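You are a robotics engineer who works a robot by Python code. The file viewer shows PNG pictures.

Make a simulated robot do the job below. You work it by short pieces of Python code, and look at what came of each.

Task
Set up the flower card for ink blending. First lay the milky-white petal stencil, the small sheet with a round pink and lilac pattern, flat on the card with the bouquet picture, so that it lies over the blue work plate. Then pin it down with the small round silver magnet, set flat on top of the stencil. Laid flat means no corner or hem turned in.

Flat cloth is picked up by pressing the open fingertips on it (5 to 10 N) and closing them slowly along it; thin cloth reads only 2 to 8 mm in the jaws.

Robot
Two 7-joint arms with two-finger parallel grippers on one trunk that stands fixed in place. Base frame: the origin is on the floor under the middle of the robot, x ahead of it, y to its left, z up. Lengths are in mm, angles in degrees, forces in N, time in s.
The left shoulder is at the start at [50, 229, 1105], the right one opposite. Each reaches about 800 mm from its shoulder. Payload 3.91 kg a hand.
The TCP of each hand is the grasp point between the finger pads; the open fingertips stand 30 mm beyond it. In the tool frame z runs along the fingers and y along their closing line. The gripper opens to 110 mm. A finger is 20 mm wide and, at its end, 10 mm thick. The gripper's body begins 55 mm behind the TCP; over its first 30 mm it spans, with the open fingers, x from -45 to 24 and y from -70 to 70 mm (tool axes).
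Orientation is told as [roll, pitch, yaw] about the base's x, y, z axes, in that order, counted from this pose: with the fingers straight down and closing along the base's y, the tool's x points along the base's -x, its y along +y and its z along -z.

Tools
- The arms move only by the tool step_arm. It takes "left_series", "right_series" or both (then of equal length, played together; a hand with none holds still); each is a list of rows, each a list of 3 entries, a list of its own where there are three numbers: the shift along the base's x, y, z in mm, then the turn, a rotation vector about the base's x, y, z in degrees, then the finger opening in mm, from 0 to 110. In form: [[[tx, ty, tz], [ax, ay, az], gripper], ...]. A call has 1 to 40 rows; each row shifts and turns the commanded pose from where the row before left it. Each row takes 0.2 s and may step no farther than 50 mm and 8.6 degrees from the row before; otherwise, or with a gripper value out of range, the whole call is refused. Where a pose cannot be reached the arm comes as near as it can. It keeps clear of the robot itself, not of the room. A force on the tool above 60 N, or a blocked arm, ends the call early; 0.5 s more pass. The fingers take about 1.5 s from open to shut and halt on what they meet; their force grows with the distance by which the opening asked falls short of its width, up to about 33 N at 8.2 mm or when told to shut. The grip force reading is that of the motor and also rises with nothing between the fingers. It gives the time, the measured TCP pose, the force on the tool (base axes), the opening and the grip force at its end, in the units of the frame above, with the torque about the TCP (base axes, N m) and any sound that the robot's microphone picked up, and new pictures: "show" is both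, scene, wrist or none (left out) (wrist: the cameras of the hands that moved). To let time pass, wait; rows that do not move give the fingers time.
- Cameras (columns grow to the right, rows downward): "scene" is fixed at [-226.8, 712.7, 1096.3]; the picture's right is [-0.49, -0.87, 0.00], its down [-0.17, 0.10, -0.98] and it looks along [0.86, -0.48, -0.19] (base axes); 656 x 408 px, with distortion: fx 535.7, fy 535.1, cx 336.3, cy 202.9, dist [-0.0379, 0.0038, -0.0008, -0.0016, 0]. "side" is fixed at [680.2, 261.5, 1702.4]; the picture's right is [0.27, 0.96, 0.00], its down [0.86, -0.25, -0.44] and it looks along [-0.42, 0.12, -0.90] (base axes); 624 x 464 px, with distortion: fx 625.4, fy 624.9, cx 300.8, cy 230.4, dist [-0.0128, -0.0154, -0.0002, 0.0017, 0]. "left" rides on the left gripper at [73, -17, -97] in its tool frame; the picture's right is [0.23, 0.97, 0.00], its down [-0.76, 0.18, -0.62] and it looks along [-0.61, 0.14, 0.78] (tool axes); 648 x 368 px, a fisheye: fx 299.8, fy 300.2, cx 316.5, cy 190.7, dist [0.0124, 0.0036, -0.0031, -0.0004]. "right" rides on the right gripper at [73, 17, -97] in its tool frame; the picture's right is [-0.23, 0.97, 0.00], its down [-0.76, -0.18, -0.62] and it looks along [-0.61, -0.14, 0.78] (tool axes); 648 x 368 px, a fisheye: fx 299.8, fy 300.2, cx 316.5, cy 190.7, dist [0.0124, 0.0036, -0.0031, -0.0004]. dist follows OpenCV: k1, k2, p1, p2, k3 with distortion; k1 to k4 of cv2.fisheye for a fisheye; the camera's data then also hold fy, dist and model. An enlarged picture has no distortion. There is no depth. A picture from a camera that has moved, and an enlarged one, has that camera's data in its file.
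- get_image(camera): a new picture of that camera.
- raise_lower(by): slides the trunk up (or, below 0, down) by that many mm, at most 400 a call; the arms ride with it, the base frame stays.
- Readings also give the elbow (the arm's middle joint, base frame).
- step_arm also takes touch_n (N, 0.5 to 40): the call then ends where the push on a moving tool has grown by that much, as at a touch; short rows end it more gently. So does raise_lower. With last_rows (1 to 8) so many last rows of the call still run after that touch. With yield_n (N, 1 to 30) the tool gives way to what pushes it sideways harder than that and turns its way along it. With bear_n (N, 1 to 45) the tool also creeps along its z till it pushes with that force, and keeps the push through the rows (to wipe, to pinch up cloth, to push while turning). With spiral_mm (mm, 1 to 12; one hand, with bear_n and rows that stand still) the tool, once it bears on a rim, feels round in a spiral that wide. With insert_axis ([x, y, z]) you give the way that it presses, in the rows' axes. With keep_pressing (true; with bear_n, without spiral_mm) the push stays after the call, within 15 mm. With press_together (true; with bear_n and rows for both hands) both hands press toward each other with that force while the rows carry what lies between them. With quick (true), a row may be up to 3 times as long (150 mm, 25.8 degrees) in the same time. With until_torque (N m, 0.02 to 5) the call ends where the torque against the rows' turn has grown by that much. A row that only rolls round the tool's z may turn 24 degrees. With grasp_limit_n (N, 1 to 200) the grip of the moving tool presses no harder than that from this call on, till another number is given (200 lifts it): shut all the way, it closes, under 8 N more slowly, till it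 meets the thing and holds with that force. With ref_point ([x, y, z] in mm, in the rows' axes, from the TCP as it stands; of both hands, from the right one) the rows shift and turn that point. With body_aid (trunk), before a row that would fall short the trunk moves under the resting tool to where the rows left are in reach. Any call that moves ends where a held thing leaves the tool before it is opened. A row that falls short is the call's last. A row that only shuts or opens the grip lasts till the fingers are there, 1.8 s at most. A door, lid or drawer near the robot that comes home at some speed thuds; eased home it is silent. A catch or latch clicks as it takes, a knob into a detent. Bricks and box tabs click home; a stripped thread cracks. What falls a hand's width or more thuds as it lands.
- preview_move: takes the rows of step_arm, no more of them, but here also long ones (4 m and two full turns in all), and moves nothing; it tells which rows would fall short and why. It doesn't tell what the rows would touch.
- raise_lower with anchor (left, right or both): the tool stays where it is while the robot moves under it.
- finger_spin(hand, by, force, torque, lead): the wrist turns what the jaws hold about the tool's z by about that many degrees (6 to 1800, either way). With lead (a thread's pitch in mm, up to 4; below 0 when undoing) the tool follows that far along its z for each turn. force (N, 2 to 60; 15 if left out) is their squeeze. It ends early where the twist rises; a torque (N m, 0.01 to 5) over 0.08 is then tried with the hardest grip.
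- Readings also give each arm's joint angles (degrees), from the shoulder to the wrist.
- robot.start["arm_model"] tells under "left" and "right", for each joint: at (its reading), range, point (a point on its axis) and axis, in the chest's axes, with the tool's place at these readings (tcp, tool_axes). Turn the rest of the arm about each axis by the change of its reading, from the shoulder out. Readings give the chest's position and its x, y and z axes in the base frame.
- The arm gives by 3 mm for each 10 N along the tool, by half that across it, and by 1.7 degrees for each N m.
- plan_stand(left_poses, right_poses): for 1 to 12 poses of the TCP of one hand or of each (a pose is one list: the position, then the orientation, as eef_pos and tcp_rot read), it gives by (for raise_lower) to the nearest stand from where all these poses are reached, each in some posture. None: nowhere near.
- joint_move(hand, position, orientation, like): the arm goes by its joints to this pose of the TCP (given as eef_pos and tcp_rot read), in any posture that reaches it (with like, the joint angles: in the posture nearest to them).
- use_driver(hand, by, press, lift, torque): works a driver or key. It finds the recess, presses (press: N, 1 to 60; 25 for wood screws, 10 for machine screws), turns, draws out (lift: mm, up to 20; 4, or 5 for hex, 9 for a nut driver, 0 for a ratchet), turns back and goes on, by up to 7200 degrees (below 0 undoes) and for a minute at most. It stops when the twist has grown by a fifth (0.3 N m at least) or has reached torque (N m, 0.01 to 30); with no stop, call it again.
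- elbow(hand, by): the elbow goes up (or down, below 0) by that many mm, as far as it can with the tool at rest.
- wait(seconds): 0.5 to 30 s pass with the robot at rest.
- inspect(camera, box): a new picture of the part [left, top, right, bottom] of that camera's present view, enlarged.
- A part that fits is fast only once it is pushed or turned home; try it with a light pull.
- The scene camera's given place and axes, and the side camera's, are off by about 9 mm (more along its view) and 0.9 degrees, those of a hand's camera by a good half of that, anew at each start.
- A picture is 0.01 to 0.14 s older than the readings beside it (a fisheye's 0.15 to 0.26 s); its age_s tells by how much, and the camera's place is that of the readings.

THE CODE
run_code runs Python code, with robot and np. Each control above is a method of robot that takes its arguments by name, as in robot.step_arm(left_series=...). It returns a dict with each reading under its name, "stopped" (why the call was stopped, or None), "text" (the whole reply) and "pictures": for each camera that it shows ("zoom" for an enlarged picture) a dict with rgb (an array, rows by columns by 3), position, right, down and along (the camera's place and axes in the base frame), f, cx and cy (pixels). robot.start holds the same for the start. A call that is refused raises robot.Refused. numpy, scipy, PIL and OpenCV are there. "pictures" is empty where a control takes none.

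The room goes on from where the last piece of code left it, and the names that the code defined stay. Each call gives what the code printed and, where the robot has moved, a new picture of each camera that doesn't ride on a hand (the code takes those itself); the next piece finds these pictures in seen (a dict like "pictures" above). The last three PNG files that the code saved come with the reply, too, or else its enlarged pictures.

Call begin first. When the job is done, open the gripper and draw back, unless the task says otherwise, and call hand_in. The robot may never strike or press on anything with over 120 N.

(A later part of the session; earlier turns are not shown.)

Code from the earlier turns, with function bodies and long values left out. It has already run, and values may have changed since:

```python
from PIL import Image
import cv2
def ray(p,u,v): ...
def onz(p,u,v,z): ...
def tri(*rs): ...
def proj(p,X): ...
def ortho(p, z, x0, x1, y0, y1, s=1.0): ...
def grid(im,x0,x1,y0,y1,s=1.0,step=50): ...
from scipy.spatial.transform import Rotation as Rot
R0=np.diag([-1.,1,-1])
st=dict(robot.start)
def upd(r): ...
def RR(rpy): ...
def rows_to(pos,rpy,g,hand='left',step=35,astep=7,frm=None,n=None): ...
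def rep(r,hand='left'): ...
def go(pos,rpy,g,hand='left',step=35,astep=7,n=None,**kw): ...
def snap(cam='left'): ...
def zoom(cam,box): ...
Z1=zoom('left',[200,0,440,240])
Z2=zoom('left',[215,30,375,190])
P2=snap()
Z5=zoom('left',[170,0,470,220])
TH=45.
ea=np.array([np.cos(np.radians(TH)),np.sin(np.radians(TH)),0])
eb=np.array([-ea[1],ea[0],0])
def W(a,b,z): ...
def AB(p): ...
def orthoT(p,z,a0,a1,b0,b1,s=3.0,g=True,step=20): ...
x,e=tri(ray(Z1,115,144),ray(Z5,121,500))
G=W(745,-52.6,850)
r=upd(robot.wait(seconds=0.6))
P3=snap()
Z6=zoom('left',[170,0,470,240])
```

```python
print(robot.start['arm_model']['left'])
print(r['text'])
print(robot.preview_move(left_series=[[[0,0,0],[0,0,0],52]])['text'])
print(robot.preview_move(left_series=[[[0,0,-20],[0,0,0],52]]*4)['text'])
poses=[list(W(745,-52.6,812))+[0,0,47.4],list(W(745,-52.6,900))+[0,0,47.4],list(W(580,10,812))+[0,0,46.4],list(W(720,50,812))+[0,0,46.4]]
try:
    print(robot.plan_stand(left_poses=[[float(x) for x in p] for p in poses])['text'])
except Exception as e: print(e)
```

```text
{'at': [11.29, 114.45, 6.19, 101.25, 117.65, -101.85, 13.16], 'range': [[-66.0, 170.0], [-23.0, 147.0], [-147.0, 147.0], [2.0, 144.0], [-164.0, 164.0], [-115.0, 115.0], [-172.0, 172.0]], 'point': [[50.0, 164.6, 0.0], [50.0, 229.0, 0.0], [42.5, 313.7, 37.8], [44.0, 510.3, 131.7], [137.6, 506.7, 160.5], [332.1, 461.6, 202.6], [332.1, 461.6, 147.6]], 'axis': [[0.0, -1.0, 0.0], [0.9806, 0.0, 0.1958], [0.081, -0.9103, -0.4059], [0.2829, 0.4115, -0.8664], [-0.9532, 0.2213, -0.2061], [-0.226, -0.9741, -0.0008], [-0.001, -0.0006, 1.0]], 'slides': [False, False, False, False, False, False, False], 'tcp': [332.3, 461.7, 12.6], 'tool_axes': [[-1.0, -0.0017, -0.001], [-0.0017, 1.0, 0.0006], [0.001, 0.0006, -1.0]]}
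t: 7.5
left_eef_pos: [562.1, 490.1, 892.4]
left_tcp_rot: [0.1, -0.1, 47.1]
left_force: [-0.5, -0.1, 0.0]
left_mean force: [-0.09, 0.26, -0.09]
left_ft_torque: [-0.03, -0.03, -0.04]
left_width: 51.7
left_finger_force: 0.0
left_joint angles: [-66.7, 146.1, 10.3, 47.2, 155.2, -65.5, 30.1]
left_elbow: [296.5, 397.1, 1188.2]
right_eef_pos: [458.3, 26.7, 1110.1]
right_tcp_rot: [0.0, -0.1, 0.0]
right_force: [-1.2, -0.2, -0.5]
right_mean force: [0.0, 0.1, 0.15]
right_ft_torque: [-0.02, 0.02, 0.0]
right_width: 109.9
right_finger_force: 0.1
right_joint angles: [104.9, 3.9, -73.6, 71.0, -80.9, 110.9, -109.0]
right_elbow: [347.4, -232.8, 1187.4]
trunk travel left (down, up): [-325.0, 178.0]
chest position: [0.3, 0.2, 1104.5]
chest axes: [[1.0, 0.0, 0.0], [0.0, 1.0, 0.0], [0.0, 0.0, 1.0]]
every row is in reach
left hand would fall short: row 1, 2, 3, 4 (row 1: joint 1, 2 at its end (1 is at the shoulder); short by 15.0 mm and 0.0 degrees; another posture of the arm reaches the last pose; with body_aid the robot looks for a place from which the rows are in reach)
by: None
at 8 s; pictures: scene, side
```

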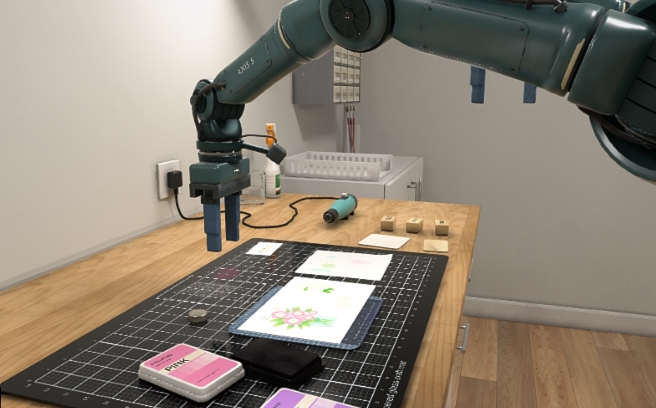

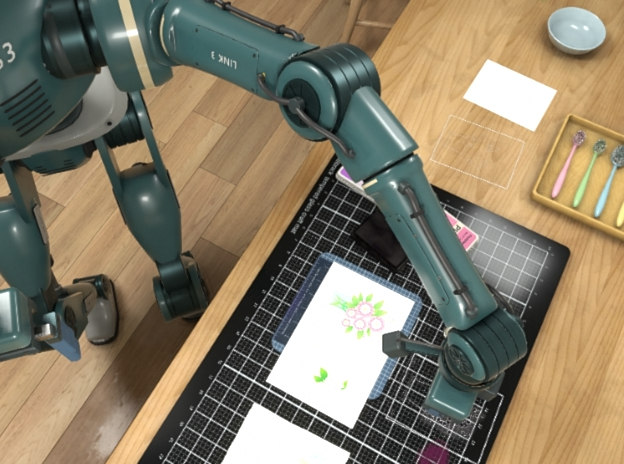

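```python
from scipy.optimize import least_squares
AM=robot.start['arm_model']['left']
def fk(q,chest=None,pts=False):
    chest=np.array(st['chest position']) if chest is None else np.array(chest)
    R=np.eye(3);t=np.zeros(3);P=[]
    for i in range(7):
        p=np.array(AM['point'][i]);ax=np.array(AM['axis'][i]);ax=ax/np.linalg.norm(ax)
        P.append(R@p+t+chest)
        Ri=Rot.from_rotvec(ax*np.radians(q[i]-AM['at'][i])).as_matrix()
        t=t+R@(p-Ri@p);R=R@Ri
    x=R@np.array(AM['tcp'])+t+chest; Rt=R@np.array(AM['tool_axes']).T
    return (x,Rt,np.array(P)) if pts else (x,Rt)
print(fk(st['left_joint angles'])[0])
lo,hi=np.array(AM['range']).T
def ik(pos,rpy,q0,chest=None,wm=0.0,wq=0.0):
    Rt=RR(rpy).as_matrix()@R0
    def f(q):
        x,R=fk(q,chest)
        return np.r_[x-pos,Rot.from_matrix(R@Rt.T).as_rotvec(degrees=True)*3,wm*((q-(lo+hi)/2)/((hi-lo)/2))**3,wq*(q-q0)]
    s=least_squares(f,np.clip(q0,lo+.1,hi-.1),bounds=(lo,hi))
    return s.x,np.linalg.norm(s.fun[:6])
rng=np.random.default_rng(0)
for dz in (0,-100):
  ch=np.array(st['chest position'])+[0,0,dz]
  print('dz',dz); seenq=[]
  for k in range(25):
    q,e=ik(W(745,-52.6,812),[0,0,47.4],rng.uniform(lo,hi),ch,wm=1.0)
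    if e<2 and not any(np.abs(q-s).max()<8 for s in seenq):
        seenq.append(q); print(q,round(e,2),'margin',np.minimum(q-lo,hi-q).min().round(1),'elbow',fk(q,ch,True)[2][3])
for p in poses:
    print(robot.plan_stand(left_poses=[[float(x) for x in p]])['text'])
```

```text
[562.8 490.9 892.2]
dz 0
[ 74.2  46.4 -78.4  41.3  82.8 -81.9  41.7] 0.0 margin 33.1 elbow [ 270.8  440.3 1046.6]
[ 77.6   6.2  87.1  41.3 -78.6 -83.5  -0.4] 0.0 margin 29.2 elbow [ 349.4  282.3 1039.6]
[  63.4   12.1   47.1   41.3  143.4   96.8 -172. ] 0.02 margin 0.0 elbow [324.7 308.4 982.4]
[  78.5   46.7  -89.4   41.3  -89.4   78.9 -138.1] 0.01 margin 33.9 elbow [ 272.7  441.3 1059.4]
[  97.4   15.9  145.7   41.3   36.6   62.6 -172. ] 0.03 margin 0.0 elbow [ 345.   325.  1126.1]
dz -100
[-66.  142.6  20.1  46.8 144.5 -70.   34.1] 0.06 margin 0.0 elbow [ 286.9  411.9 1089.3]
[  92.1   49.8  -95.4   46.7  -86.4   88.1 -135.8] 0.0 margin 26.9 elbow [ 265.6  453.1 1010.6]
[ 89.1  49.8 -88.7  46.7  89.1 -90.1  44.3] 0.0 margin 24.9 elbow [ 265.5  453.2 1001.8]
[ 91.2   4.   93.4  46.7 -93.2 -88.3  -3.2] 0.0 margin 26.7 elbow [ 358.2  270.6 1009.7]
by: -100.0
by: 0.0
by: 0.0
by: -100.0
at 8 s; pictures: scene, side
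```

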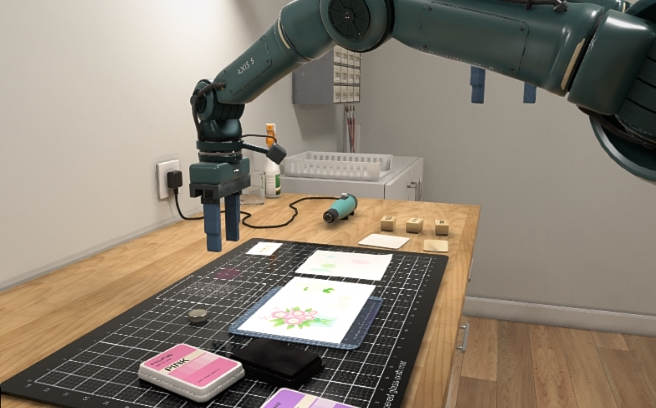

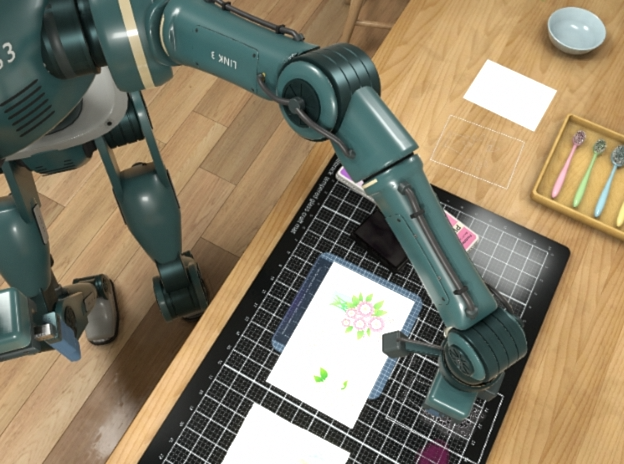

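```python
go([500,470,980],[0,0,45],52)
go([400,462,1060],[0,0,45],52)
print(st['left_joint angles'],st['left_elbow'])
r=upd(robot.elbow(hand='left',by=-120)); rep(r)
print(st['left_joint angles'],st['left_elbow'])
print(robot.preview_move(left_series=rows_to(W(745,-52.6,812),[0,0,47.4],52))['text'])
```

```text
t 8.8 stopped None pos [500.3 469.9 980.1] rot [-0.4 -0.1 45.4] F [ 0.8 -1.   0.6] T [0.0, 0.0, -0.03] w 51.7 gf 0.1
t 10.1 stopped None pos [ 400.1  460.3 1059.8] rot [ 0.1 -0.2 44.9] F [ 0.1  0.  -0.5] T [0.02, -0.02, 0.02] w 51.7 gf 0.0
[-9.9, 126.0, 5.2, 94.3, 125.0, -81.8, 51.5] [100.7, 480.3, 1281.5]
t 11.9 stopped None pos [ 400.   460.6 1060.1] rot [ 0.1 -0.1 44.9] F [ 0.1 -0.8  0.1] T [-0.04, 0.03, 0.02] w 51.7 gf 0.1
[-40.6, 104.4, 58.0, 94.0, 102.3, -105.5, 61.6] [121.0, 524.6, 1168.1]
left hand would fall short: row 8, 9 (row 8: joint 1, 2 at its end (1 is at the shoulder); short by 10.0 mm and 0.0 degrees; another posture of the arm reaches the last pose; with body_aid the robot looks for a place from which the rows are in reach)
at 12 s; pictures: scene, side
```

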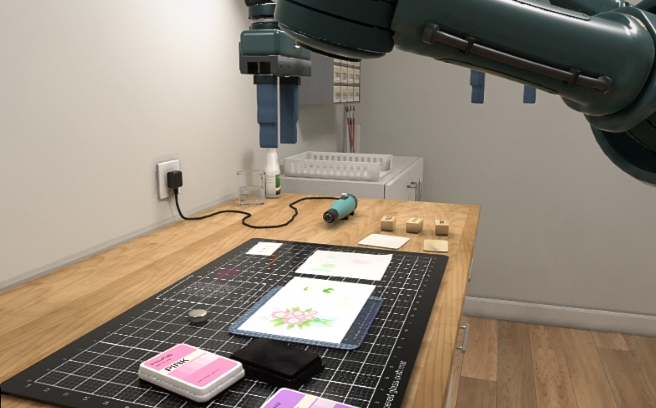

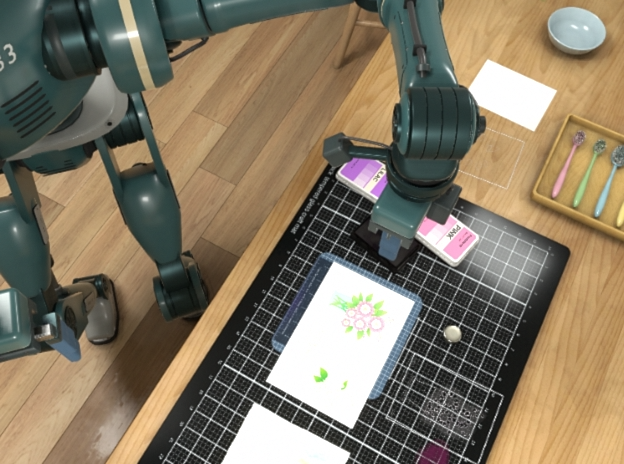

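```python
q0=np.array(st['left_joint angles'])
qt,e=ik(np.array([400,461,1060.]),[0,0,45],np.array([135,75,-120,94,102,-103,60.]),wq=0.01)
print(qt,e)
for s in np.linspace(0,1,9):
    x,R,P=fk(q0+(qt-q0)*s,pts=True); print(round(s,2),x,'elbow',P[3],'wrist',P[5])
```

```text
[ 137.1   76.1 -119.2   94.2  101.8 -106.    62. ] 0.00013263846294384355
0.0 [ 400.4  461.7 1060.4] elbow [ 119.1  525.5 1166.8] wrist [ 400.7  461.1 1250.4]
0.12 [ 374.9  496.1 1061. ] elbow [  87.6  531.7 1163.9] wrist [ 373.4  497.4 1251. ]
0.25 [ 356.2  515.1 1048.3] elbow [  66.6  536.3 1148.1] wrist [ 353.4  526.  1238. ]
0.38 [ 350.3  517.  1029.6] elbow [  60.3  538.9 1127.1] wrist [ 346.9  540.5 1218.1]
0.5 [ 357.5  504.7 1014. ] elbow [  68.3  539.5 1109.7] wrist [ 354.8  538.6 1201. ]
0.62 [ 372.7  484.7 1008.5] elbow [  86.1  538.  1102.9] wrist [ 372.   522.6 1194.7]
0.75 [ 388.7  465.5 1015.4] elbow [ 106.   534.9 1110.6] wrist [ 390.   498.6 1202.5]
0.88 [ 399.3  455.7 1033.5] elbow [ 119.6  530.7 1132.4] wrist [ 401.   475.1 1222.5]
1.0 [ 400.  461. 1060.] elbow [ 119.6  526.1 1163.3] wrist [ 400.  461. 1250.]
at 12 s; pictures: none, as the robot has not moved
```

```python
r=upd(robot.joint_move(hand='left',position=[400,461,1060],orientation=[0,0,45],like=[float(x) for x in qt])); rep(r)
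print(st['left_joint angles'],st['left_elbow'])
print(robot.preview_move(left_series=rows_to(W(745,-52.6,808),[0,0,47.4],52))['text'])
```

```text
t 18.1 stopped None pos [ 400.8  459.8 1060.3] rot [-0.3  0.1 44.8] F [ 1.1  0.2 -0.7] T [0.0, 0.02, 0.02] w 51.7 gf 0.1
[130.0, 77.1, -111.0, 94.3, 100.3, -107.2, 62.1] [121.6, 529.5, 1156.2]
every row is in reach
at 18 s; pictures: scene, side
```

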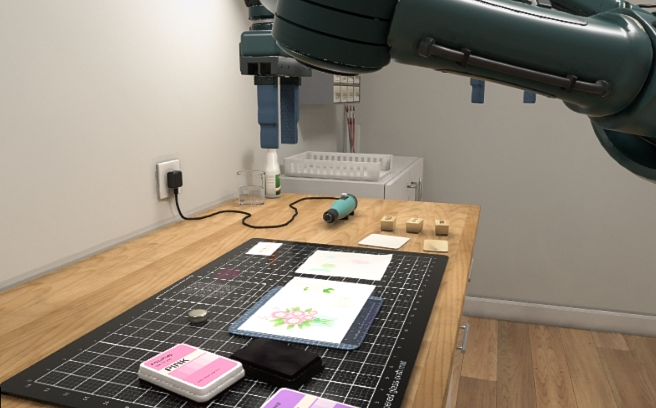

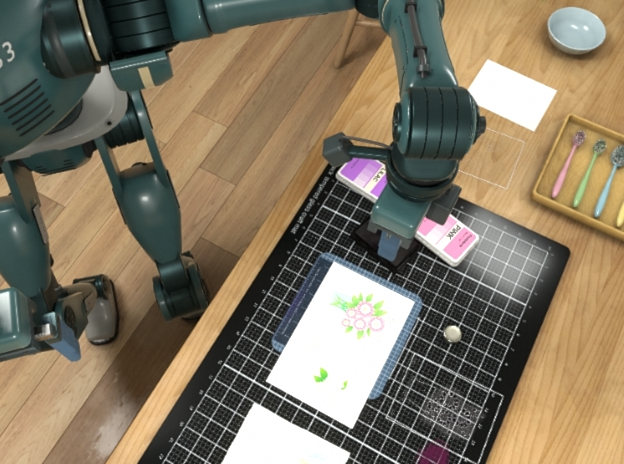

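```python
go(W(745,-53,900),[0,0,47.4],52)
go(W(745,-53,835),[0,0,47.4],52,step=20)
r=upd(robot.wait(seconds=0.6)); rep(r); print(AB(r['left_eef_pos']),st['left_joint angles'],st['left_elbow'])
P3=snap(); Image.fromarray(P3['rgb']).save('a.png')
Z6=zoom('left',[170,0,470,240])
Image.fromarray(Z6['rgb']).save('b.png')
Image.fromarray(orthoT(P3,787,640,860,-160,120)).save('c.png')
```

```text
t 20.0 stopped None pos [565.  491.3 900.8] rot [ 0.4 -0.1 47.5] F [-0.2  0.7  0.5] T [-0.03, -0.01, -0.04] w 51.7 gf 0.0
t 21.3 stopped None pos [563.4 487.7 834.5] rot [-0.1 -0.3 47.4] F [ 0.3 -0.3 -0.2] T [0.01, 0.01, 0.03] w 51.7 gf 0.1
t 21.9 stopped None pos [563.6 487.8 834.6] rot [-0.2 -0.4 47.4] F [-0.8  0.4 -0.4] T [0.02, 0.04, 0.02] w 51.7 gf 0.0
[743.5 -53.6 834.6] [91.2, 47.1, -114.4, 44.7, 107.6, -74.0, 42.5] [275.7, 445.9, 1099.0]
at 22 s; pictures: scene, side, a.png, b.png, c.png
```

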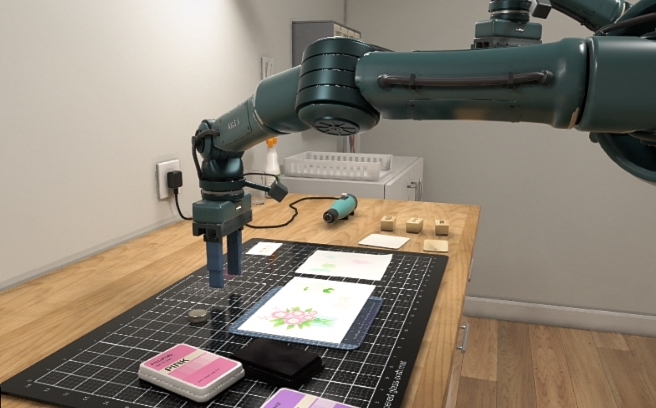

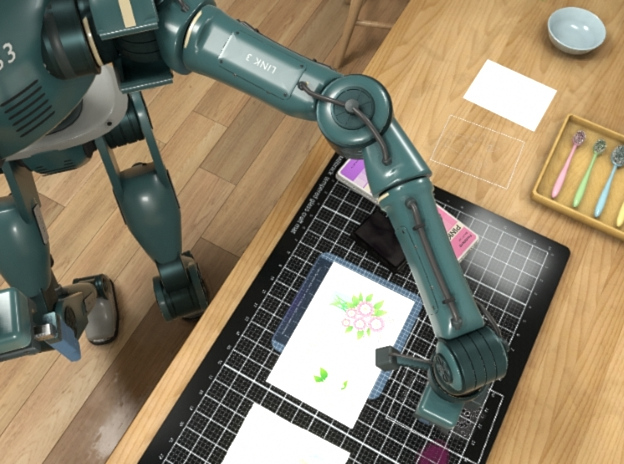

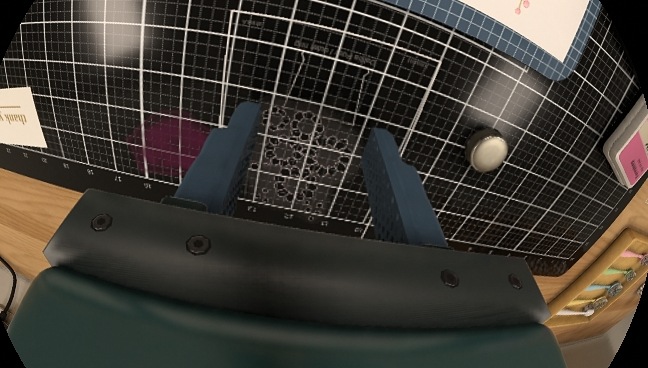

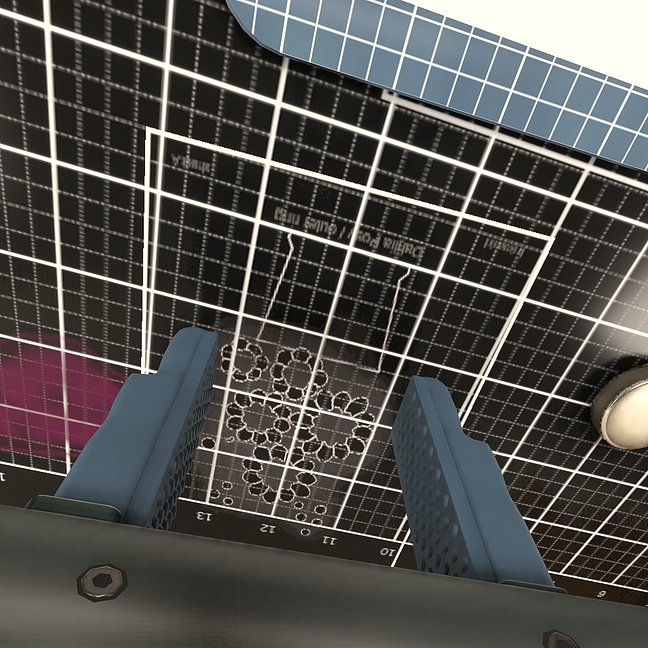

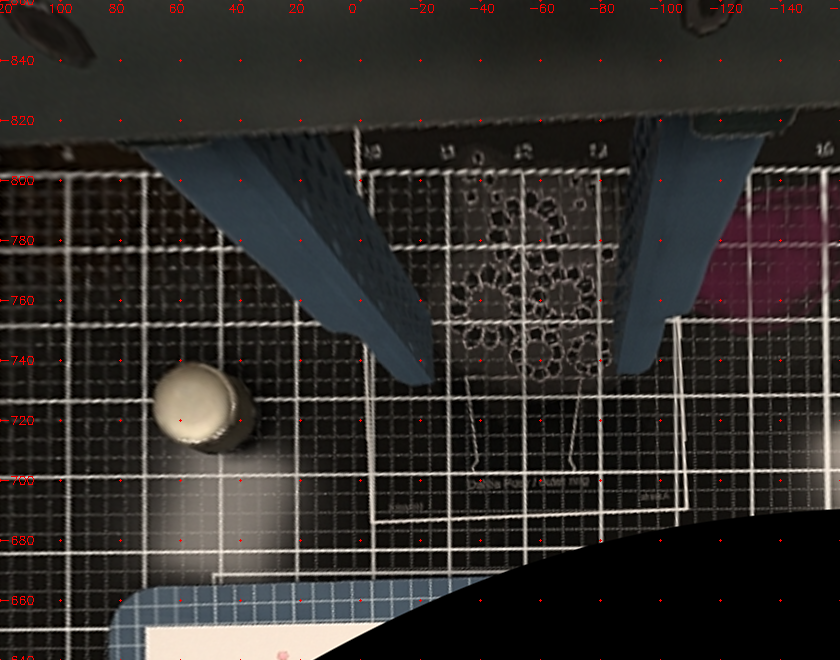

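```python
r=upd(robot.step_arm(left_series=[[[0,0,-2],[0,0,0],52]]*14,touch_n=3)); rep(r)
r=upd(robot.wait(seconds=0.6)); rep(r); print(AB(r['left_eef_pos']),r['left_mean force'])
P4=snap(); 
Z7=zoom('left',[170,0,470,240])
Image.fromarray(Z7['rgb']).save('b.png')
Image.fromarray(orthoT(P4,787,640,860,-160,120)).save('c.png')
```

```text
t 24.4 stopped stopped in row 10 (left hand): the force on the tool changed by as much as was asked; the commanded pose now lies on the row's line, as far along as the tool got pos [562.6 488.7 817.4] rot [-0.1 -0.4 47.4] F [ 1.2 -0.1  3.4] T [0.0, 0.1, 0.0] w 51.7 gf 0.2
t 25.0 stopped None pos [562.6 488.7 817.4] rot [-0.1 -0.4 47.4] F [-0.2 -0.1  3.8] T [0.02, 0.05, -0.01] w 51.7 gf 0.0
[743.4 -52.3 817.4] [0.59, -0.11, 2.93]
at 25 s; pictures: scene, side, b.png, c.png
```

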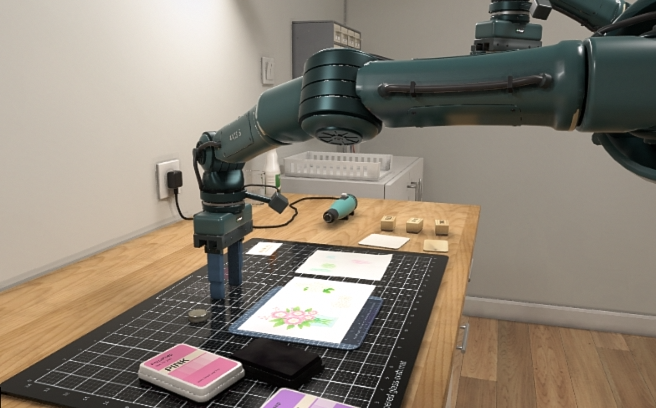

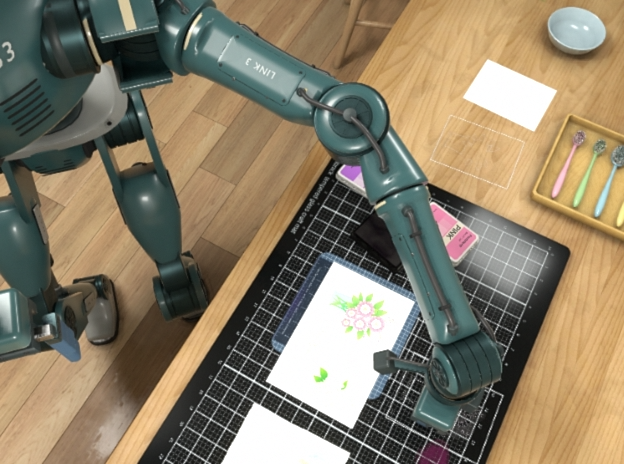

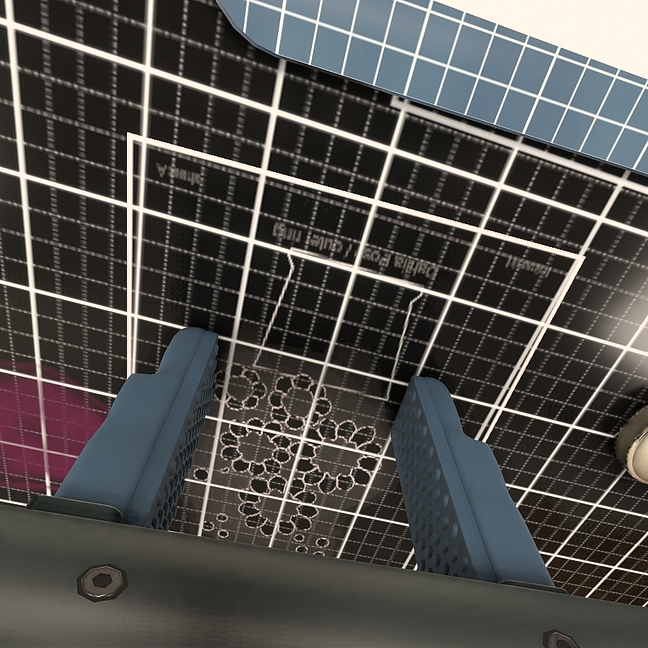

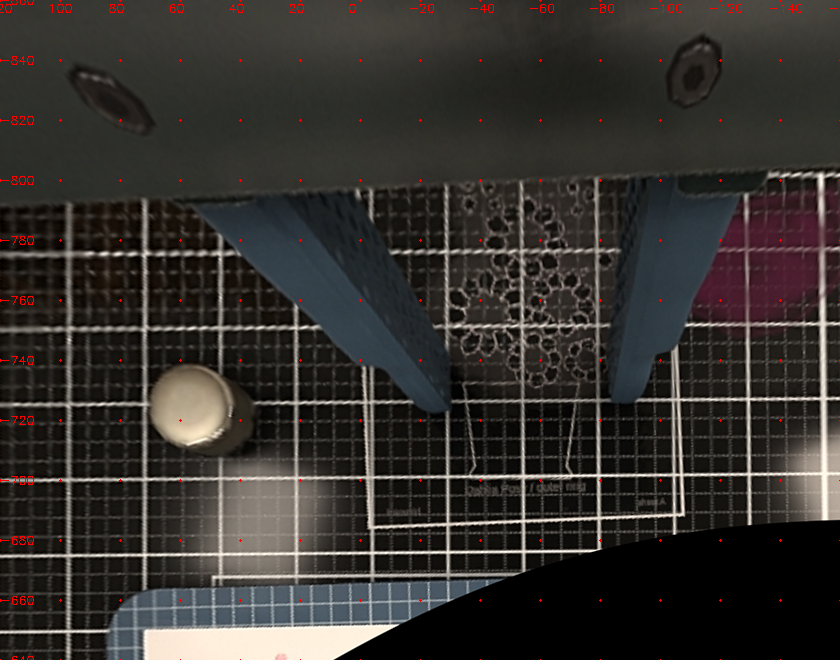

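```python
rows=[[[0,0,0],[0,0,0],52]]*4+[[[0,0,0],[0,0,0],float(g)] for g in np.arange(48,-1,-4)]+[[[0,0,0],[0,0,0],0]]*3
r=upd(robot.step_arm(left_series=rows,bear_n=7)); rep(r); print(r['text'][:600])
P5=snap(); Image.fromarray(P5['rgb']).save('a.png')
Z8=zoom('left',[170,0,470,240])
Image.fromarray(Z8['rgb']).save('b.png')
Zs=zoom('scene',[160,250,300,335]); Image.fromarray(Zs['rgb']).save('c.png')
```

```text
t 31.8 stopped None pos [562.8 489.1 816. ] rot [-0.1 -0.3 47.4] F [-1.8 -0.2  7.9] T [-0.06, 0.1, 0.02] w 0.0 gf 26.0
t: 31.8
left_eef_pos: [562.8, 489.1, 816.0]
left_tcp_rot: [-0.1, -0.3, 47.4]
left_force: [-1.8, -0.2, 7.9]
left_mean force: [-0.7, 0.41, 6.83]
left_ft_torque: [-0.06, 0.1, 0.02]
left_width: 0.0
left_finger_force: 26.0
left_joint angles: [87.5, 46.1, -111.7, 42.3, 106.6, -72.8, 41.4]
left_elbow: [276.3, 440.1, 1088.8]
right_eef_pos: [457.5, 26.8, 1108.5]
right_tcp_rot: [0.0, -0.1, 0.0]
right_force: [-0.7, -0.5, -0.1]
right_mean force: [0.09, 0.0, 0.07]
right_ft_torque: [0.03, -0.03, 0.01]
right_width: 109.9
right_finger_force: 0.0
right_joint angles: [104.4, 4.0, -73.4, 71.4, -81.3, 110.9, -108
at 32 s; pictures: scene, side, a.png, b.png, c.png
```

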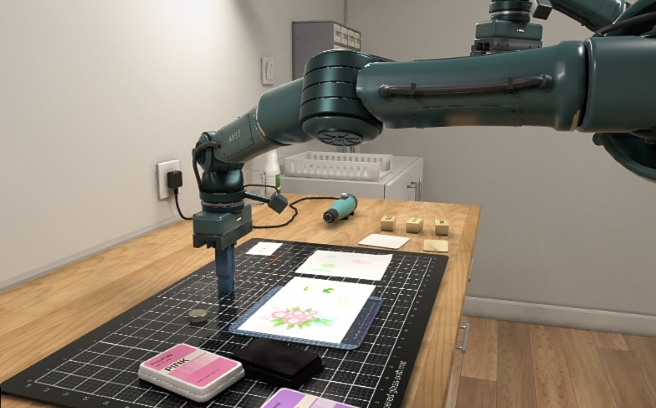

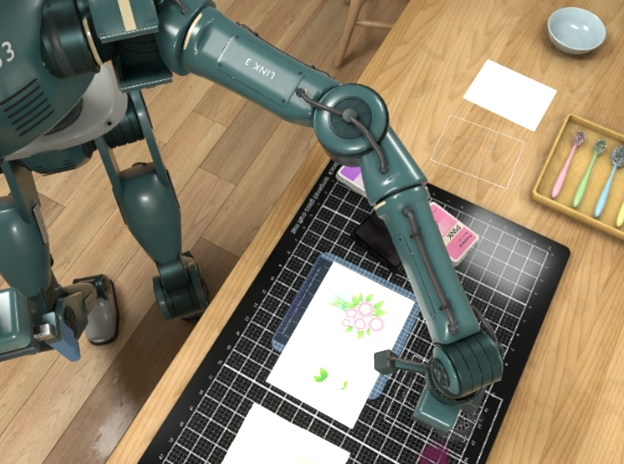

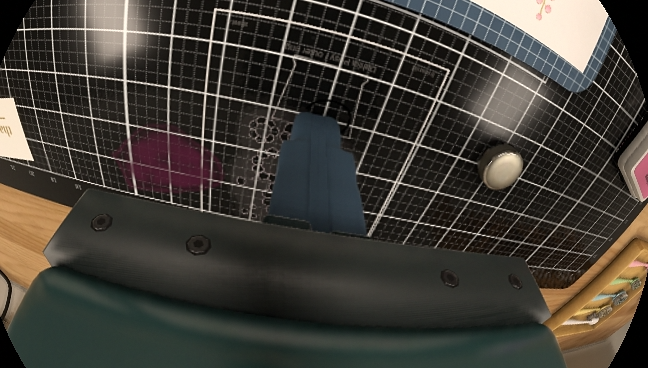

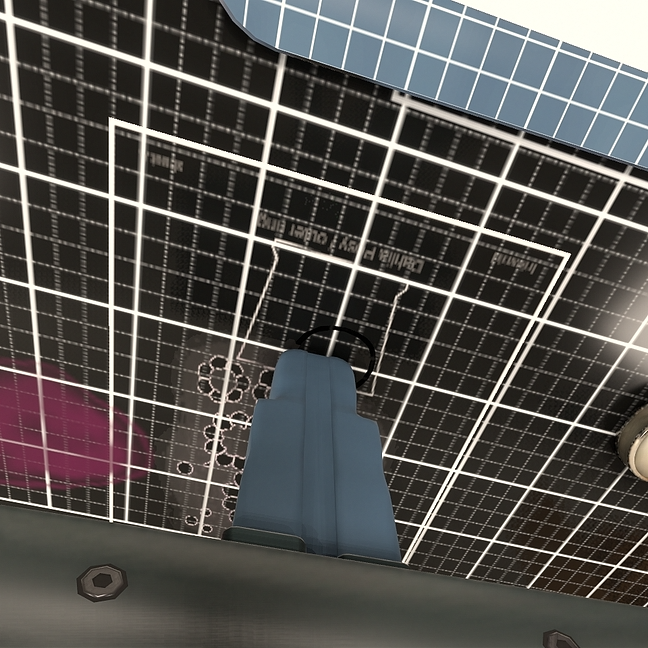

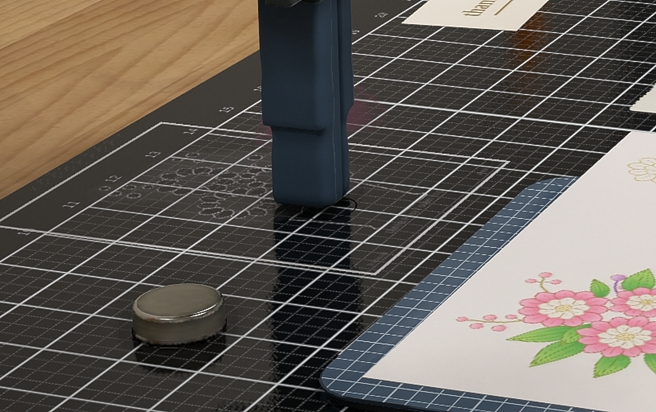

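```python
r=upd(robot.step_arm(left_series=[[[0,0,3],[0,0,0],0]]*6)); rep(r)
r=upd(robot.wait(seconds=0.6)); rep(r); print(r['left_mean force'])
P5=snap(); Image.fromarray(P5['rgb']).save('a.png')
Z8=zoom('left',[170,0,470,240])
Image.fromarray(Z8['rgb']).save('b.png')
Zs=zoom('scene',[160,250,300,335]); Image.fromarray(Zs['rgb']).save('c.png')
```

```text
t 33.3 stopped None pos [562.8 488.1 831.1] rot [-0.1 -0.3 47.2] F [ 0.1 -1.  -0.2] T [0.01, 0.0, -0.01] w 0.0 gf 25.8
t 33.9 stopped None pos [562.8 488.3 831. ] rot [ 0.  -0.2 47.4] F [-0.3  0.5 -0.7] T [-0.02, -0.03, -0.02] w 0.0 gf 25.5
[-0.32, -0.17, -0.04]
at 34 s; pictures: scene, side, a.png, b.png, c.png
```

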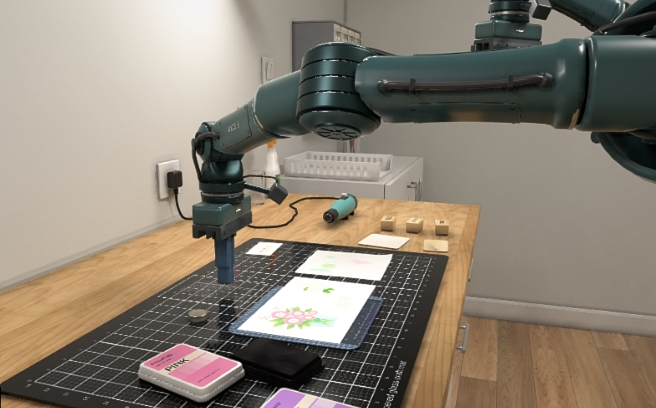

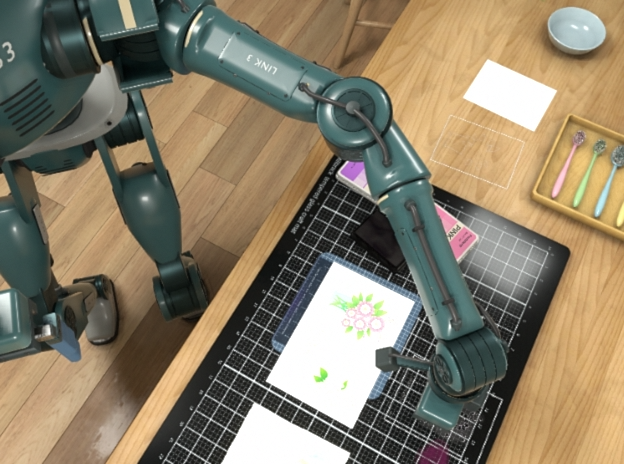

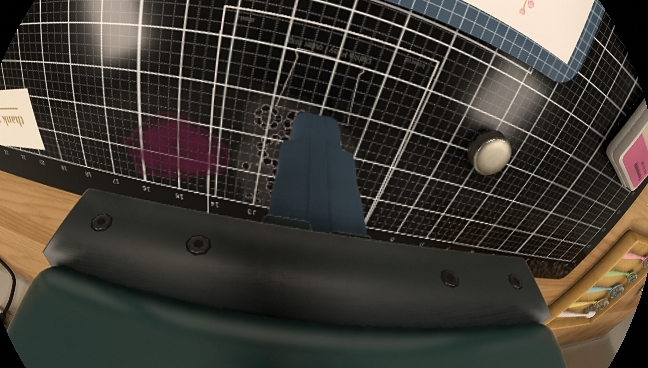

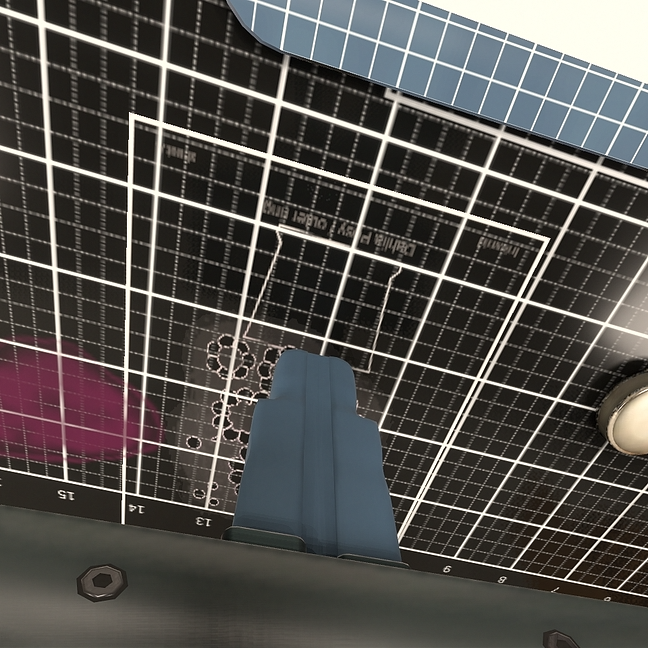

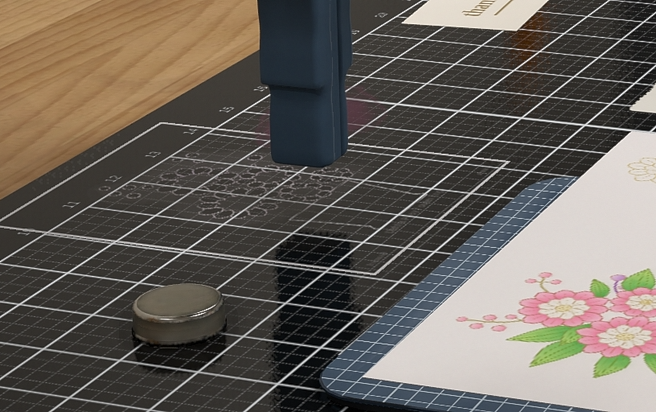

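```python
go(W(750,-54,880),[0,0,47.4],0)
print(robot.preview_move(left_series=rows_to(W(754,-54,880),[0,0,-42.6],100)+[[[0,0,-35],[0,0,0],100]]*2)['text'])
go(W(754,-54,880),[0,0,-42.6],100)
r=upd(robot.wait(seconds=0.6)); rep(r); print(AB(r['left_eef_pos']),st['left_joint angles'],st['left_elbow'])
P6=snap(); Image.fromarray(P6['rgb']).save('a.png')
Z9=zoom('left',[150,0,490,240])
Image.fromarray(Z9['rgb']).save('b.png')
Image.fromarray(orthoT(Z9,787,640,860,-160,120)).save('c.png')
```

```text
t 34.8 stopped None pos [568.8 493.4 881.8] rot [-0.3  0.2 47.5] F [-0.1  0.6  0.6] T [-0.02, 0.0, 0.0] w 0.0 gf 25.3
every row is in reach
t 37.9 stopped None pos [572.8 495.4 879.9] rot [  0.2   0.  -42.9] F [ 0.1 -0.2 -0.7] T [-0.01, 0.01, 0.0] w 100.2 gf 0.1
t 38.5 stopped None pos [572.7 495.3 879.6] rot [  0.3  -0.1 -42.8] F [0.7 0.6 0.1] T [0.03, 0.0, -0.01] w 100.2 gf 0.1
[755.2 -54.7 879.6] [90.6, 46.1, -104.4, 40.1, 100.9, -81.3, -49.6] [280.0, 438.1, 1110.8]
at 38 s; pictures: scene, side, a.png, b.png, c.png
```

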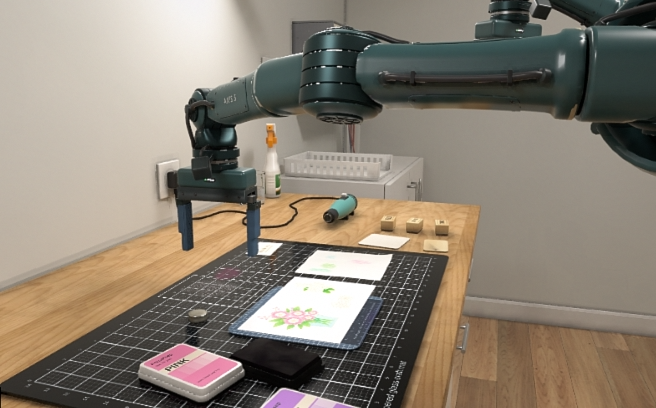

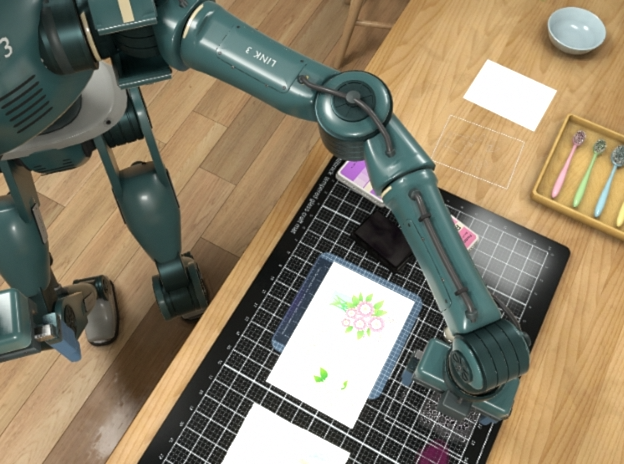

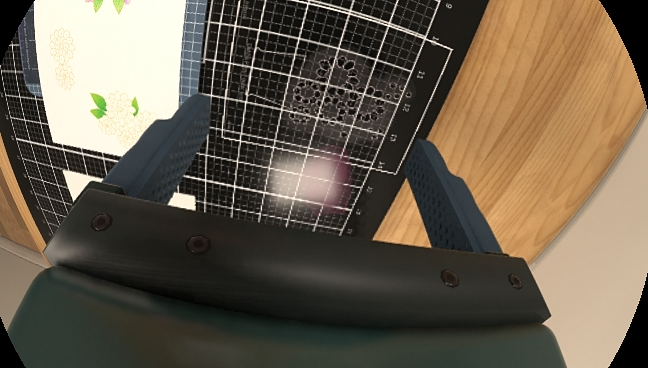

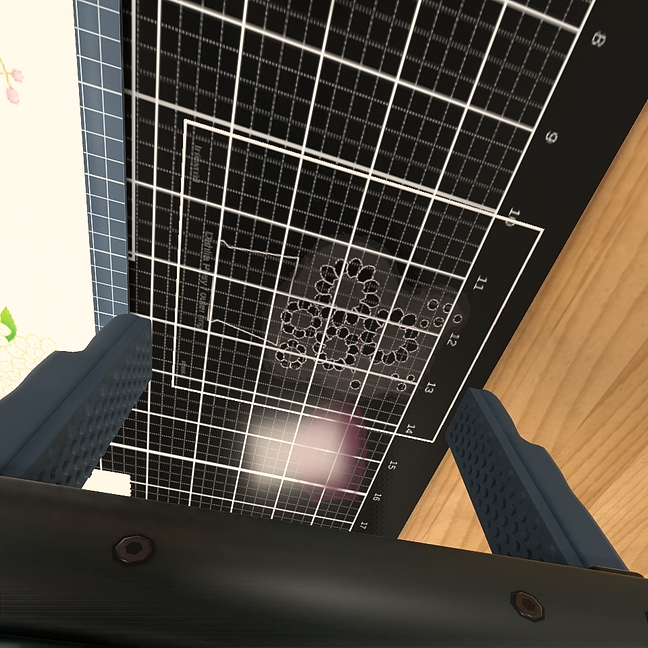

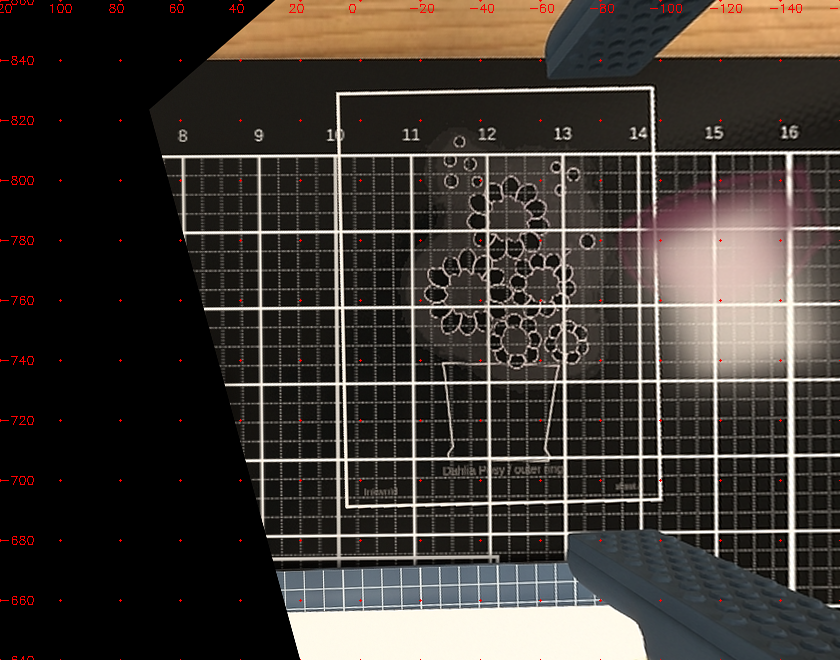

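```python
def fix(p):
    p=dict(p); R=RR(st['left_tcp_rot']).as_matrix()
    p['position']=np.array(p['position'])+R@np.array([9.3,3.1,0]); return p
def look(box=(150,0,490,240),sbox=(160,250,300,335),z=787,reg=(640,860,-160,120)):
    P=fix(snap()); Z=fix(zoom('left',box)); Zs=zoom('scene',sbox)
    Image.fromarray(Z['rgb']).save('a.png')
    Image.fromarray(orthoT(P,z,*reg)).save('b.png')
    Image.fromarray(Zs['rgb']).save('c.png')
    return P,Z,Zs
go(W(764,-55.7,828),[0,0,-43.8],100,step=15)
go(W(764,-55.7,823),[0,0,-43.8],100,step=15)
r=upd(robot.step_arm(left_series=[[[0,0,-1.5],[0,0,0],100]]*10,touch_n=3)); rep(r); print(AB(r['left_eef_pos']))
rows=[[[0,0,0],[0,0,0],100]]*6+[[[0,0,0],[0,0,0],float(g)] for g in np.arange(96,79,-4)]+[[[0,0,0],[0,0,0],80]]*2
r=upd(robot.step_arm(left_series=rows,bear_n=10)); rep(r); print(r['left_mean force'])
_=look()
```

```text
t 39.8 stopped None pos [577.4 499.  828.3] rot [  0.    0.  -43.8] F [-0.6  0.2  0.8] T [0.02, 0.0, -0.03] w 100.2 gf 0.1
t 40.4 stopped None pos [579.8 500.5 823.1] rot [ -0.1   0.  -43.8] F [-0.1 -0.4  0.8] T [0.0, -0.01, 0.03] w 100.2 gf 0.1
t 42.1 stopped stopped in row 6 (left hand): the force on the tool changed by as much as was asked; the commanded pose now lies on the row's line, as far along as the tool got pos [580.2 499.6 818.2] rot [ -0.1   0.  -43.8] F [ 0.   0.6 -0.3] T [0.01, 0.0, -0.01] w 100.2 gf 0.1
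[763.5 -57.  818.2]
t 45.1 stopped None pos [580.5 500.3 816.8] rot [  0.1  -0.1 -43.6] F [-0.2 -1.5 10.3] T [-0.02, 0.11, -0.03] w 80.7 gf 2.3
[-0.77, -0.44, 9.66]
at 45 s; pictures: scene, side, a.png, b.png, c.png
```

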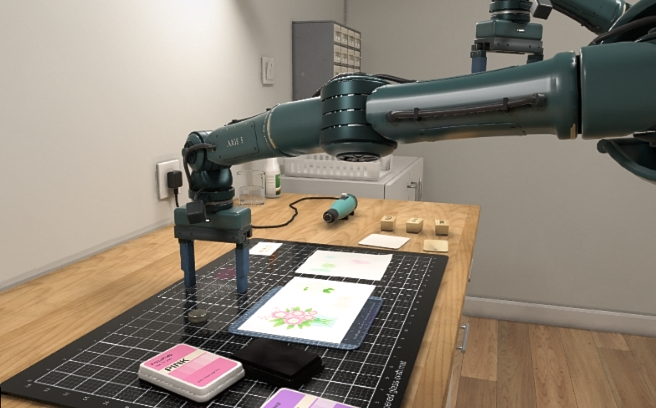

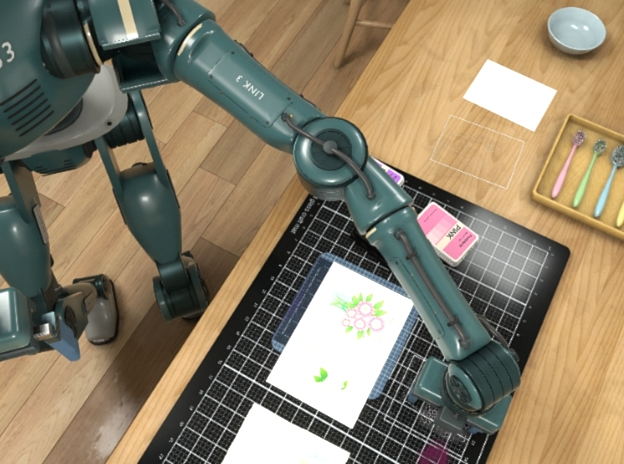

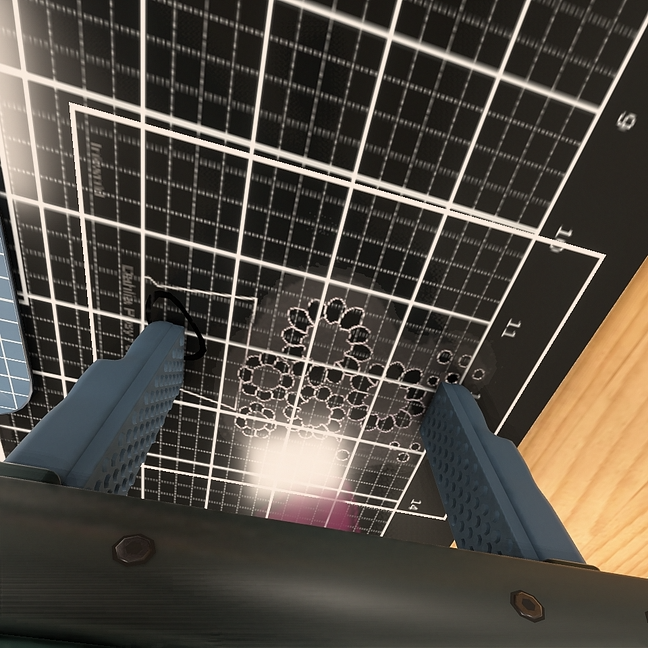

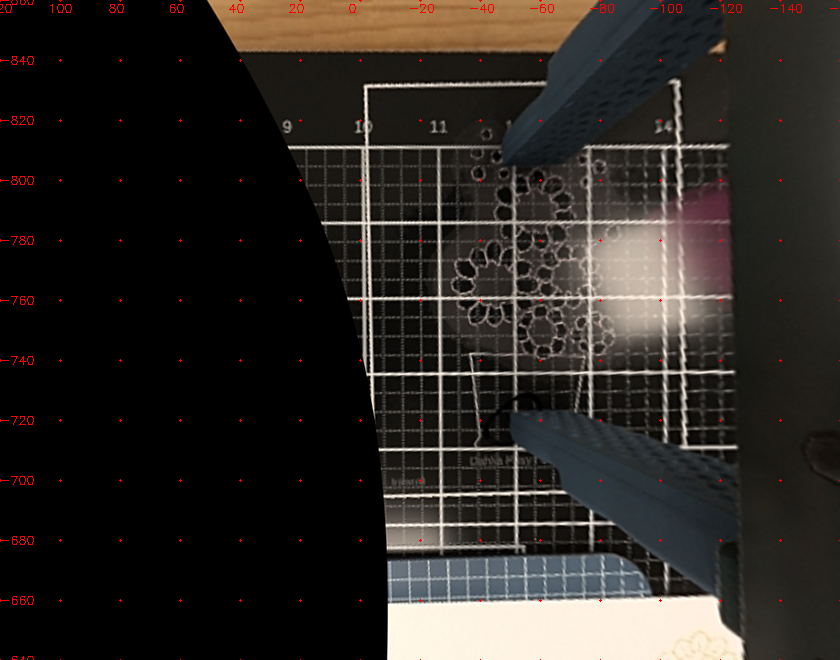

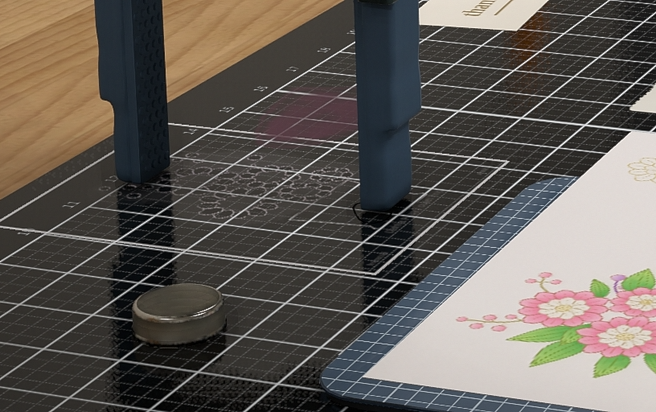

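```python
def closing(g0,g1,hold=2,dg=3.5,pre=4):
    rows=[[[0,0,0],[0,0,0],float(g0)]]*pre
    n=max(1,int(abs(g0-g1)//dg))
    for g in np.linspace(g0,g1,n+1)[1:]: rows+=[[[0,0,0],[0,0,0],float(g)]]*hold
    return rows+[[[0,0,0],[0,0,0],float(g1)]]*2
r=upd(robot.step_arm(left_series=closing(80,52,hold=3),bear_n=5)); rep(r); print(r['left_mean force'])
_=look()
```

```text
t 46.3 stopped stopped in row 4 (left hand): the held thing left the tool; the commanded pose is now the measured one pos [580.8 500.4 816.8] rot [  0.1   0.  -43.6] F [0.1 0.2 2. ] T [-0.03, -0.01, 0.01] w 80.0 gf 0.7
[-0.76, -1.08, 6.76]
at 46 s; pictures: scene, side, a.png, b.png, c.png
```

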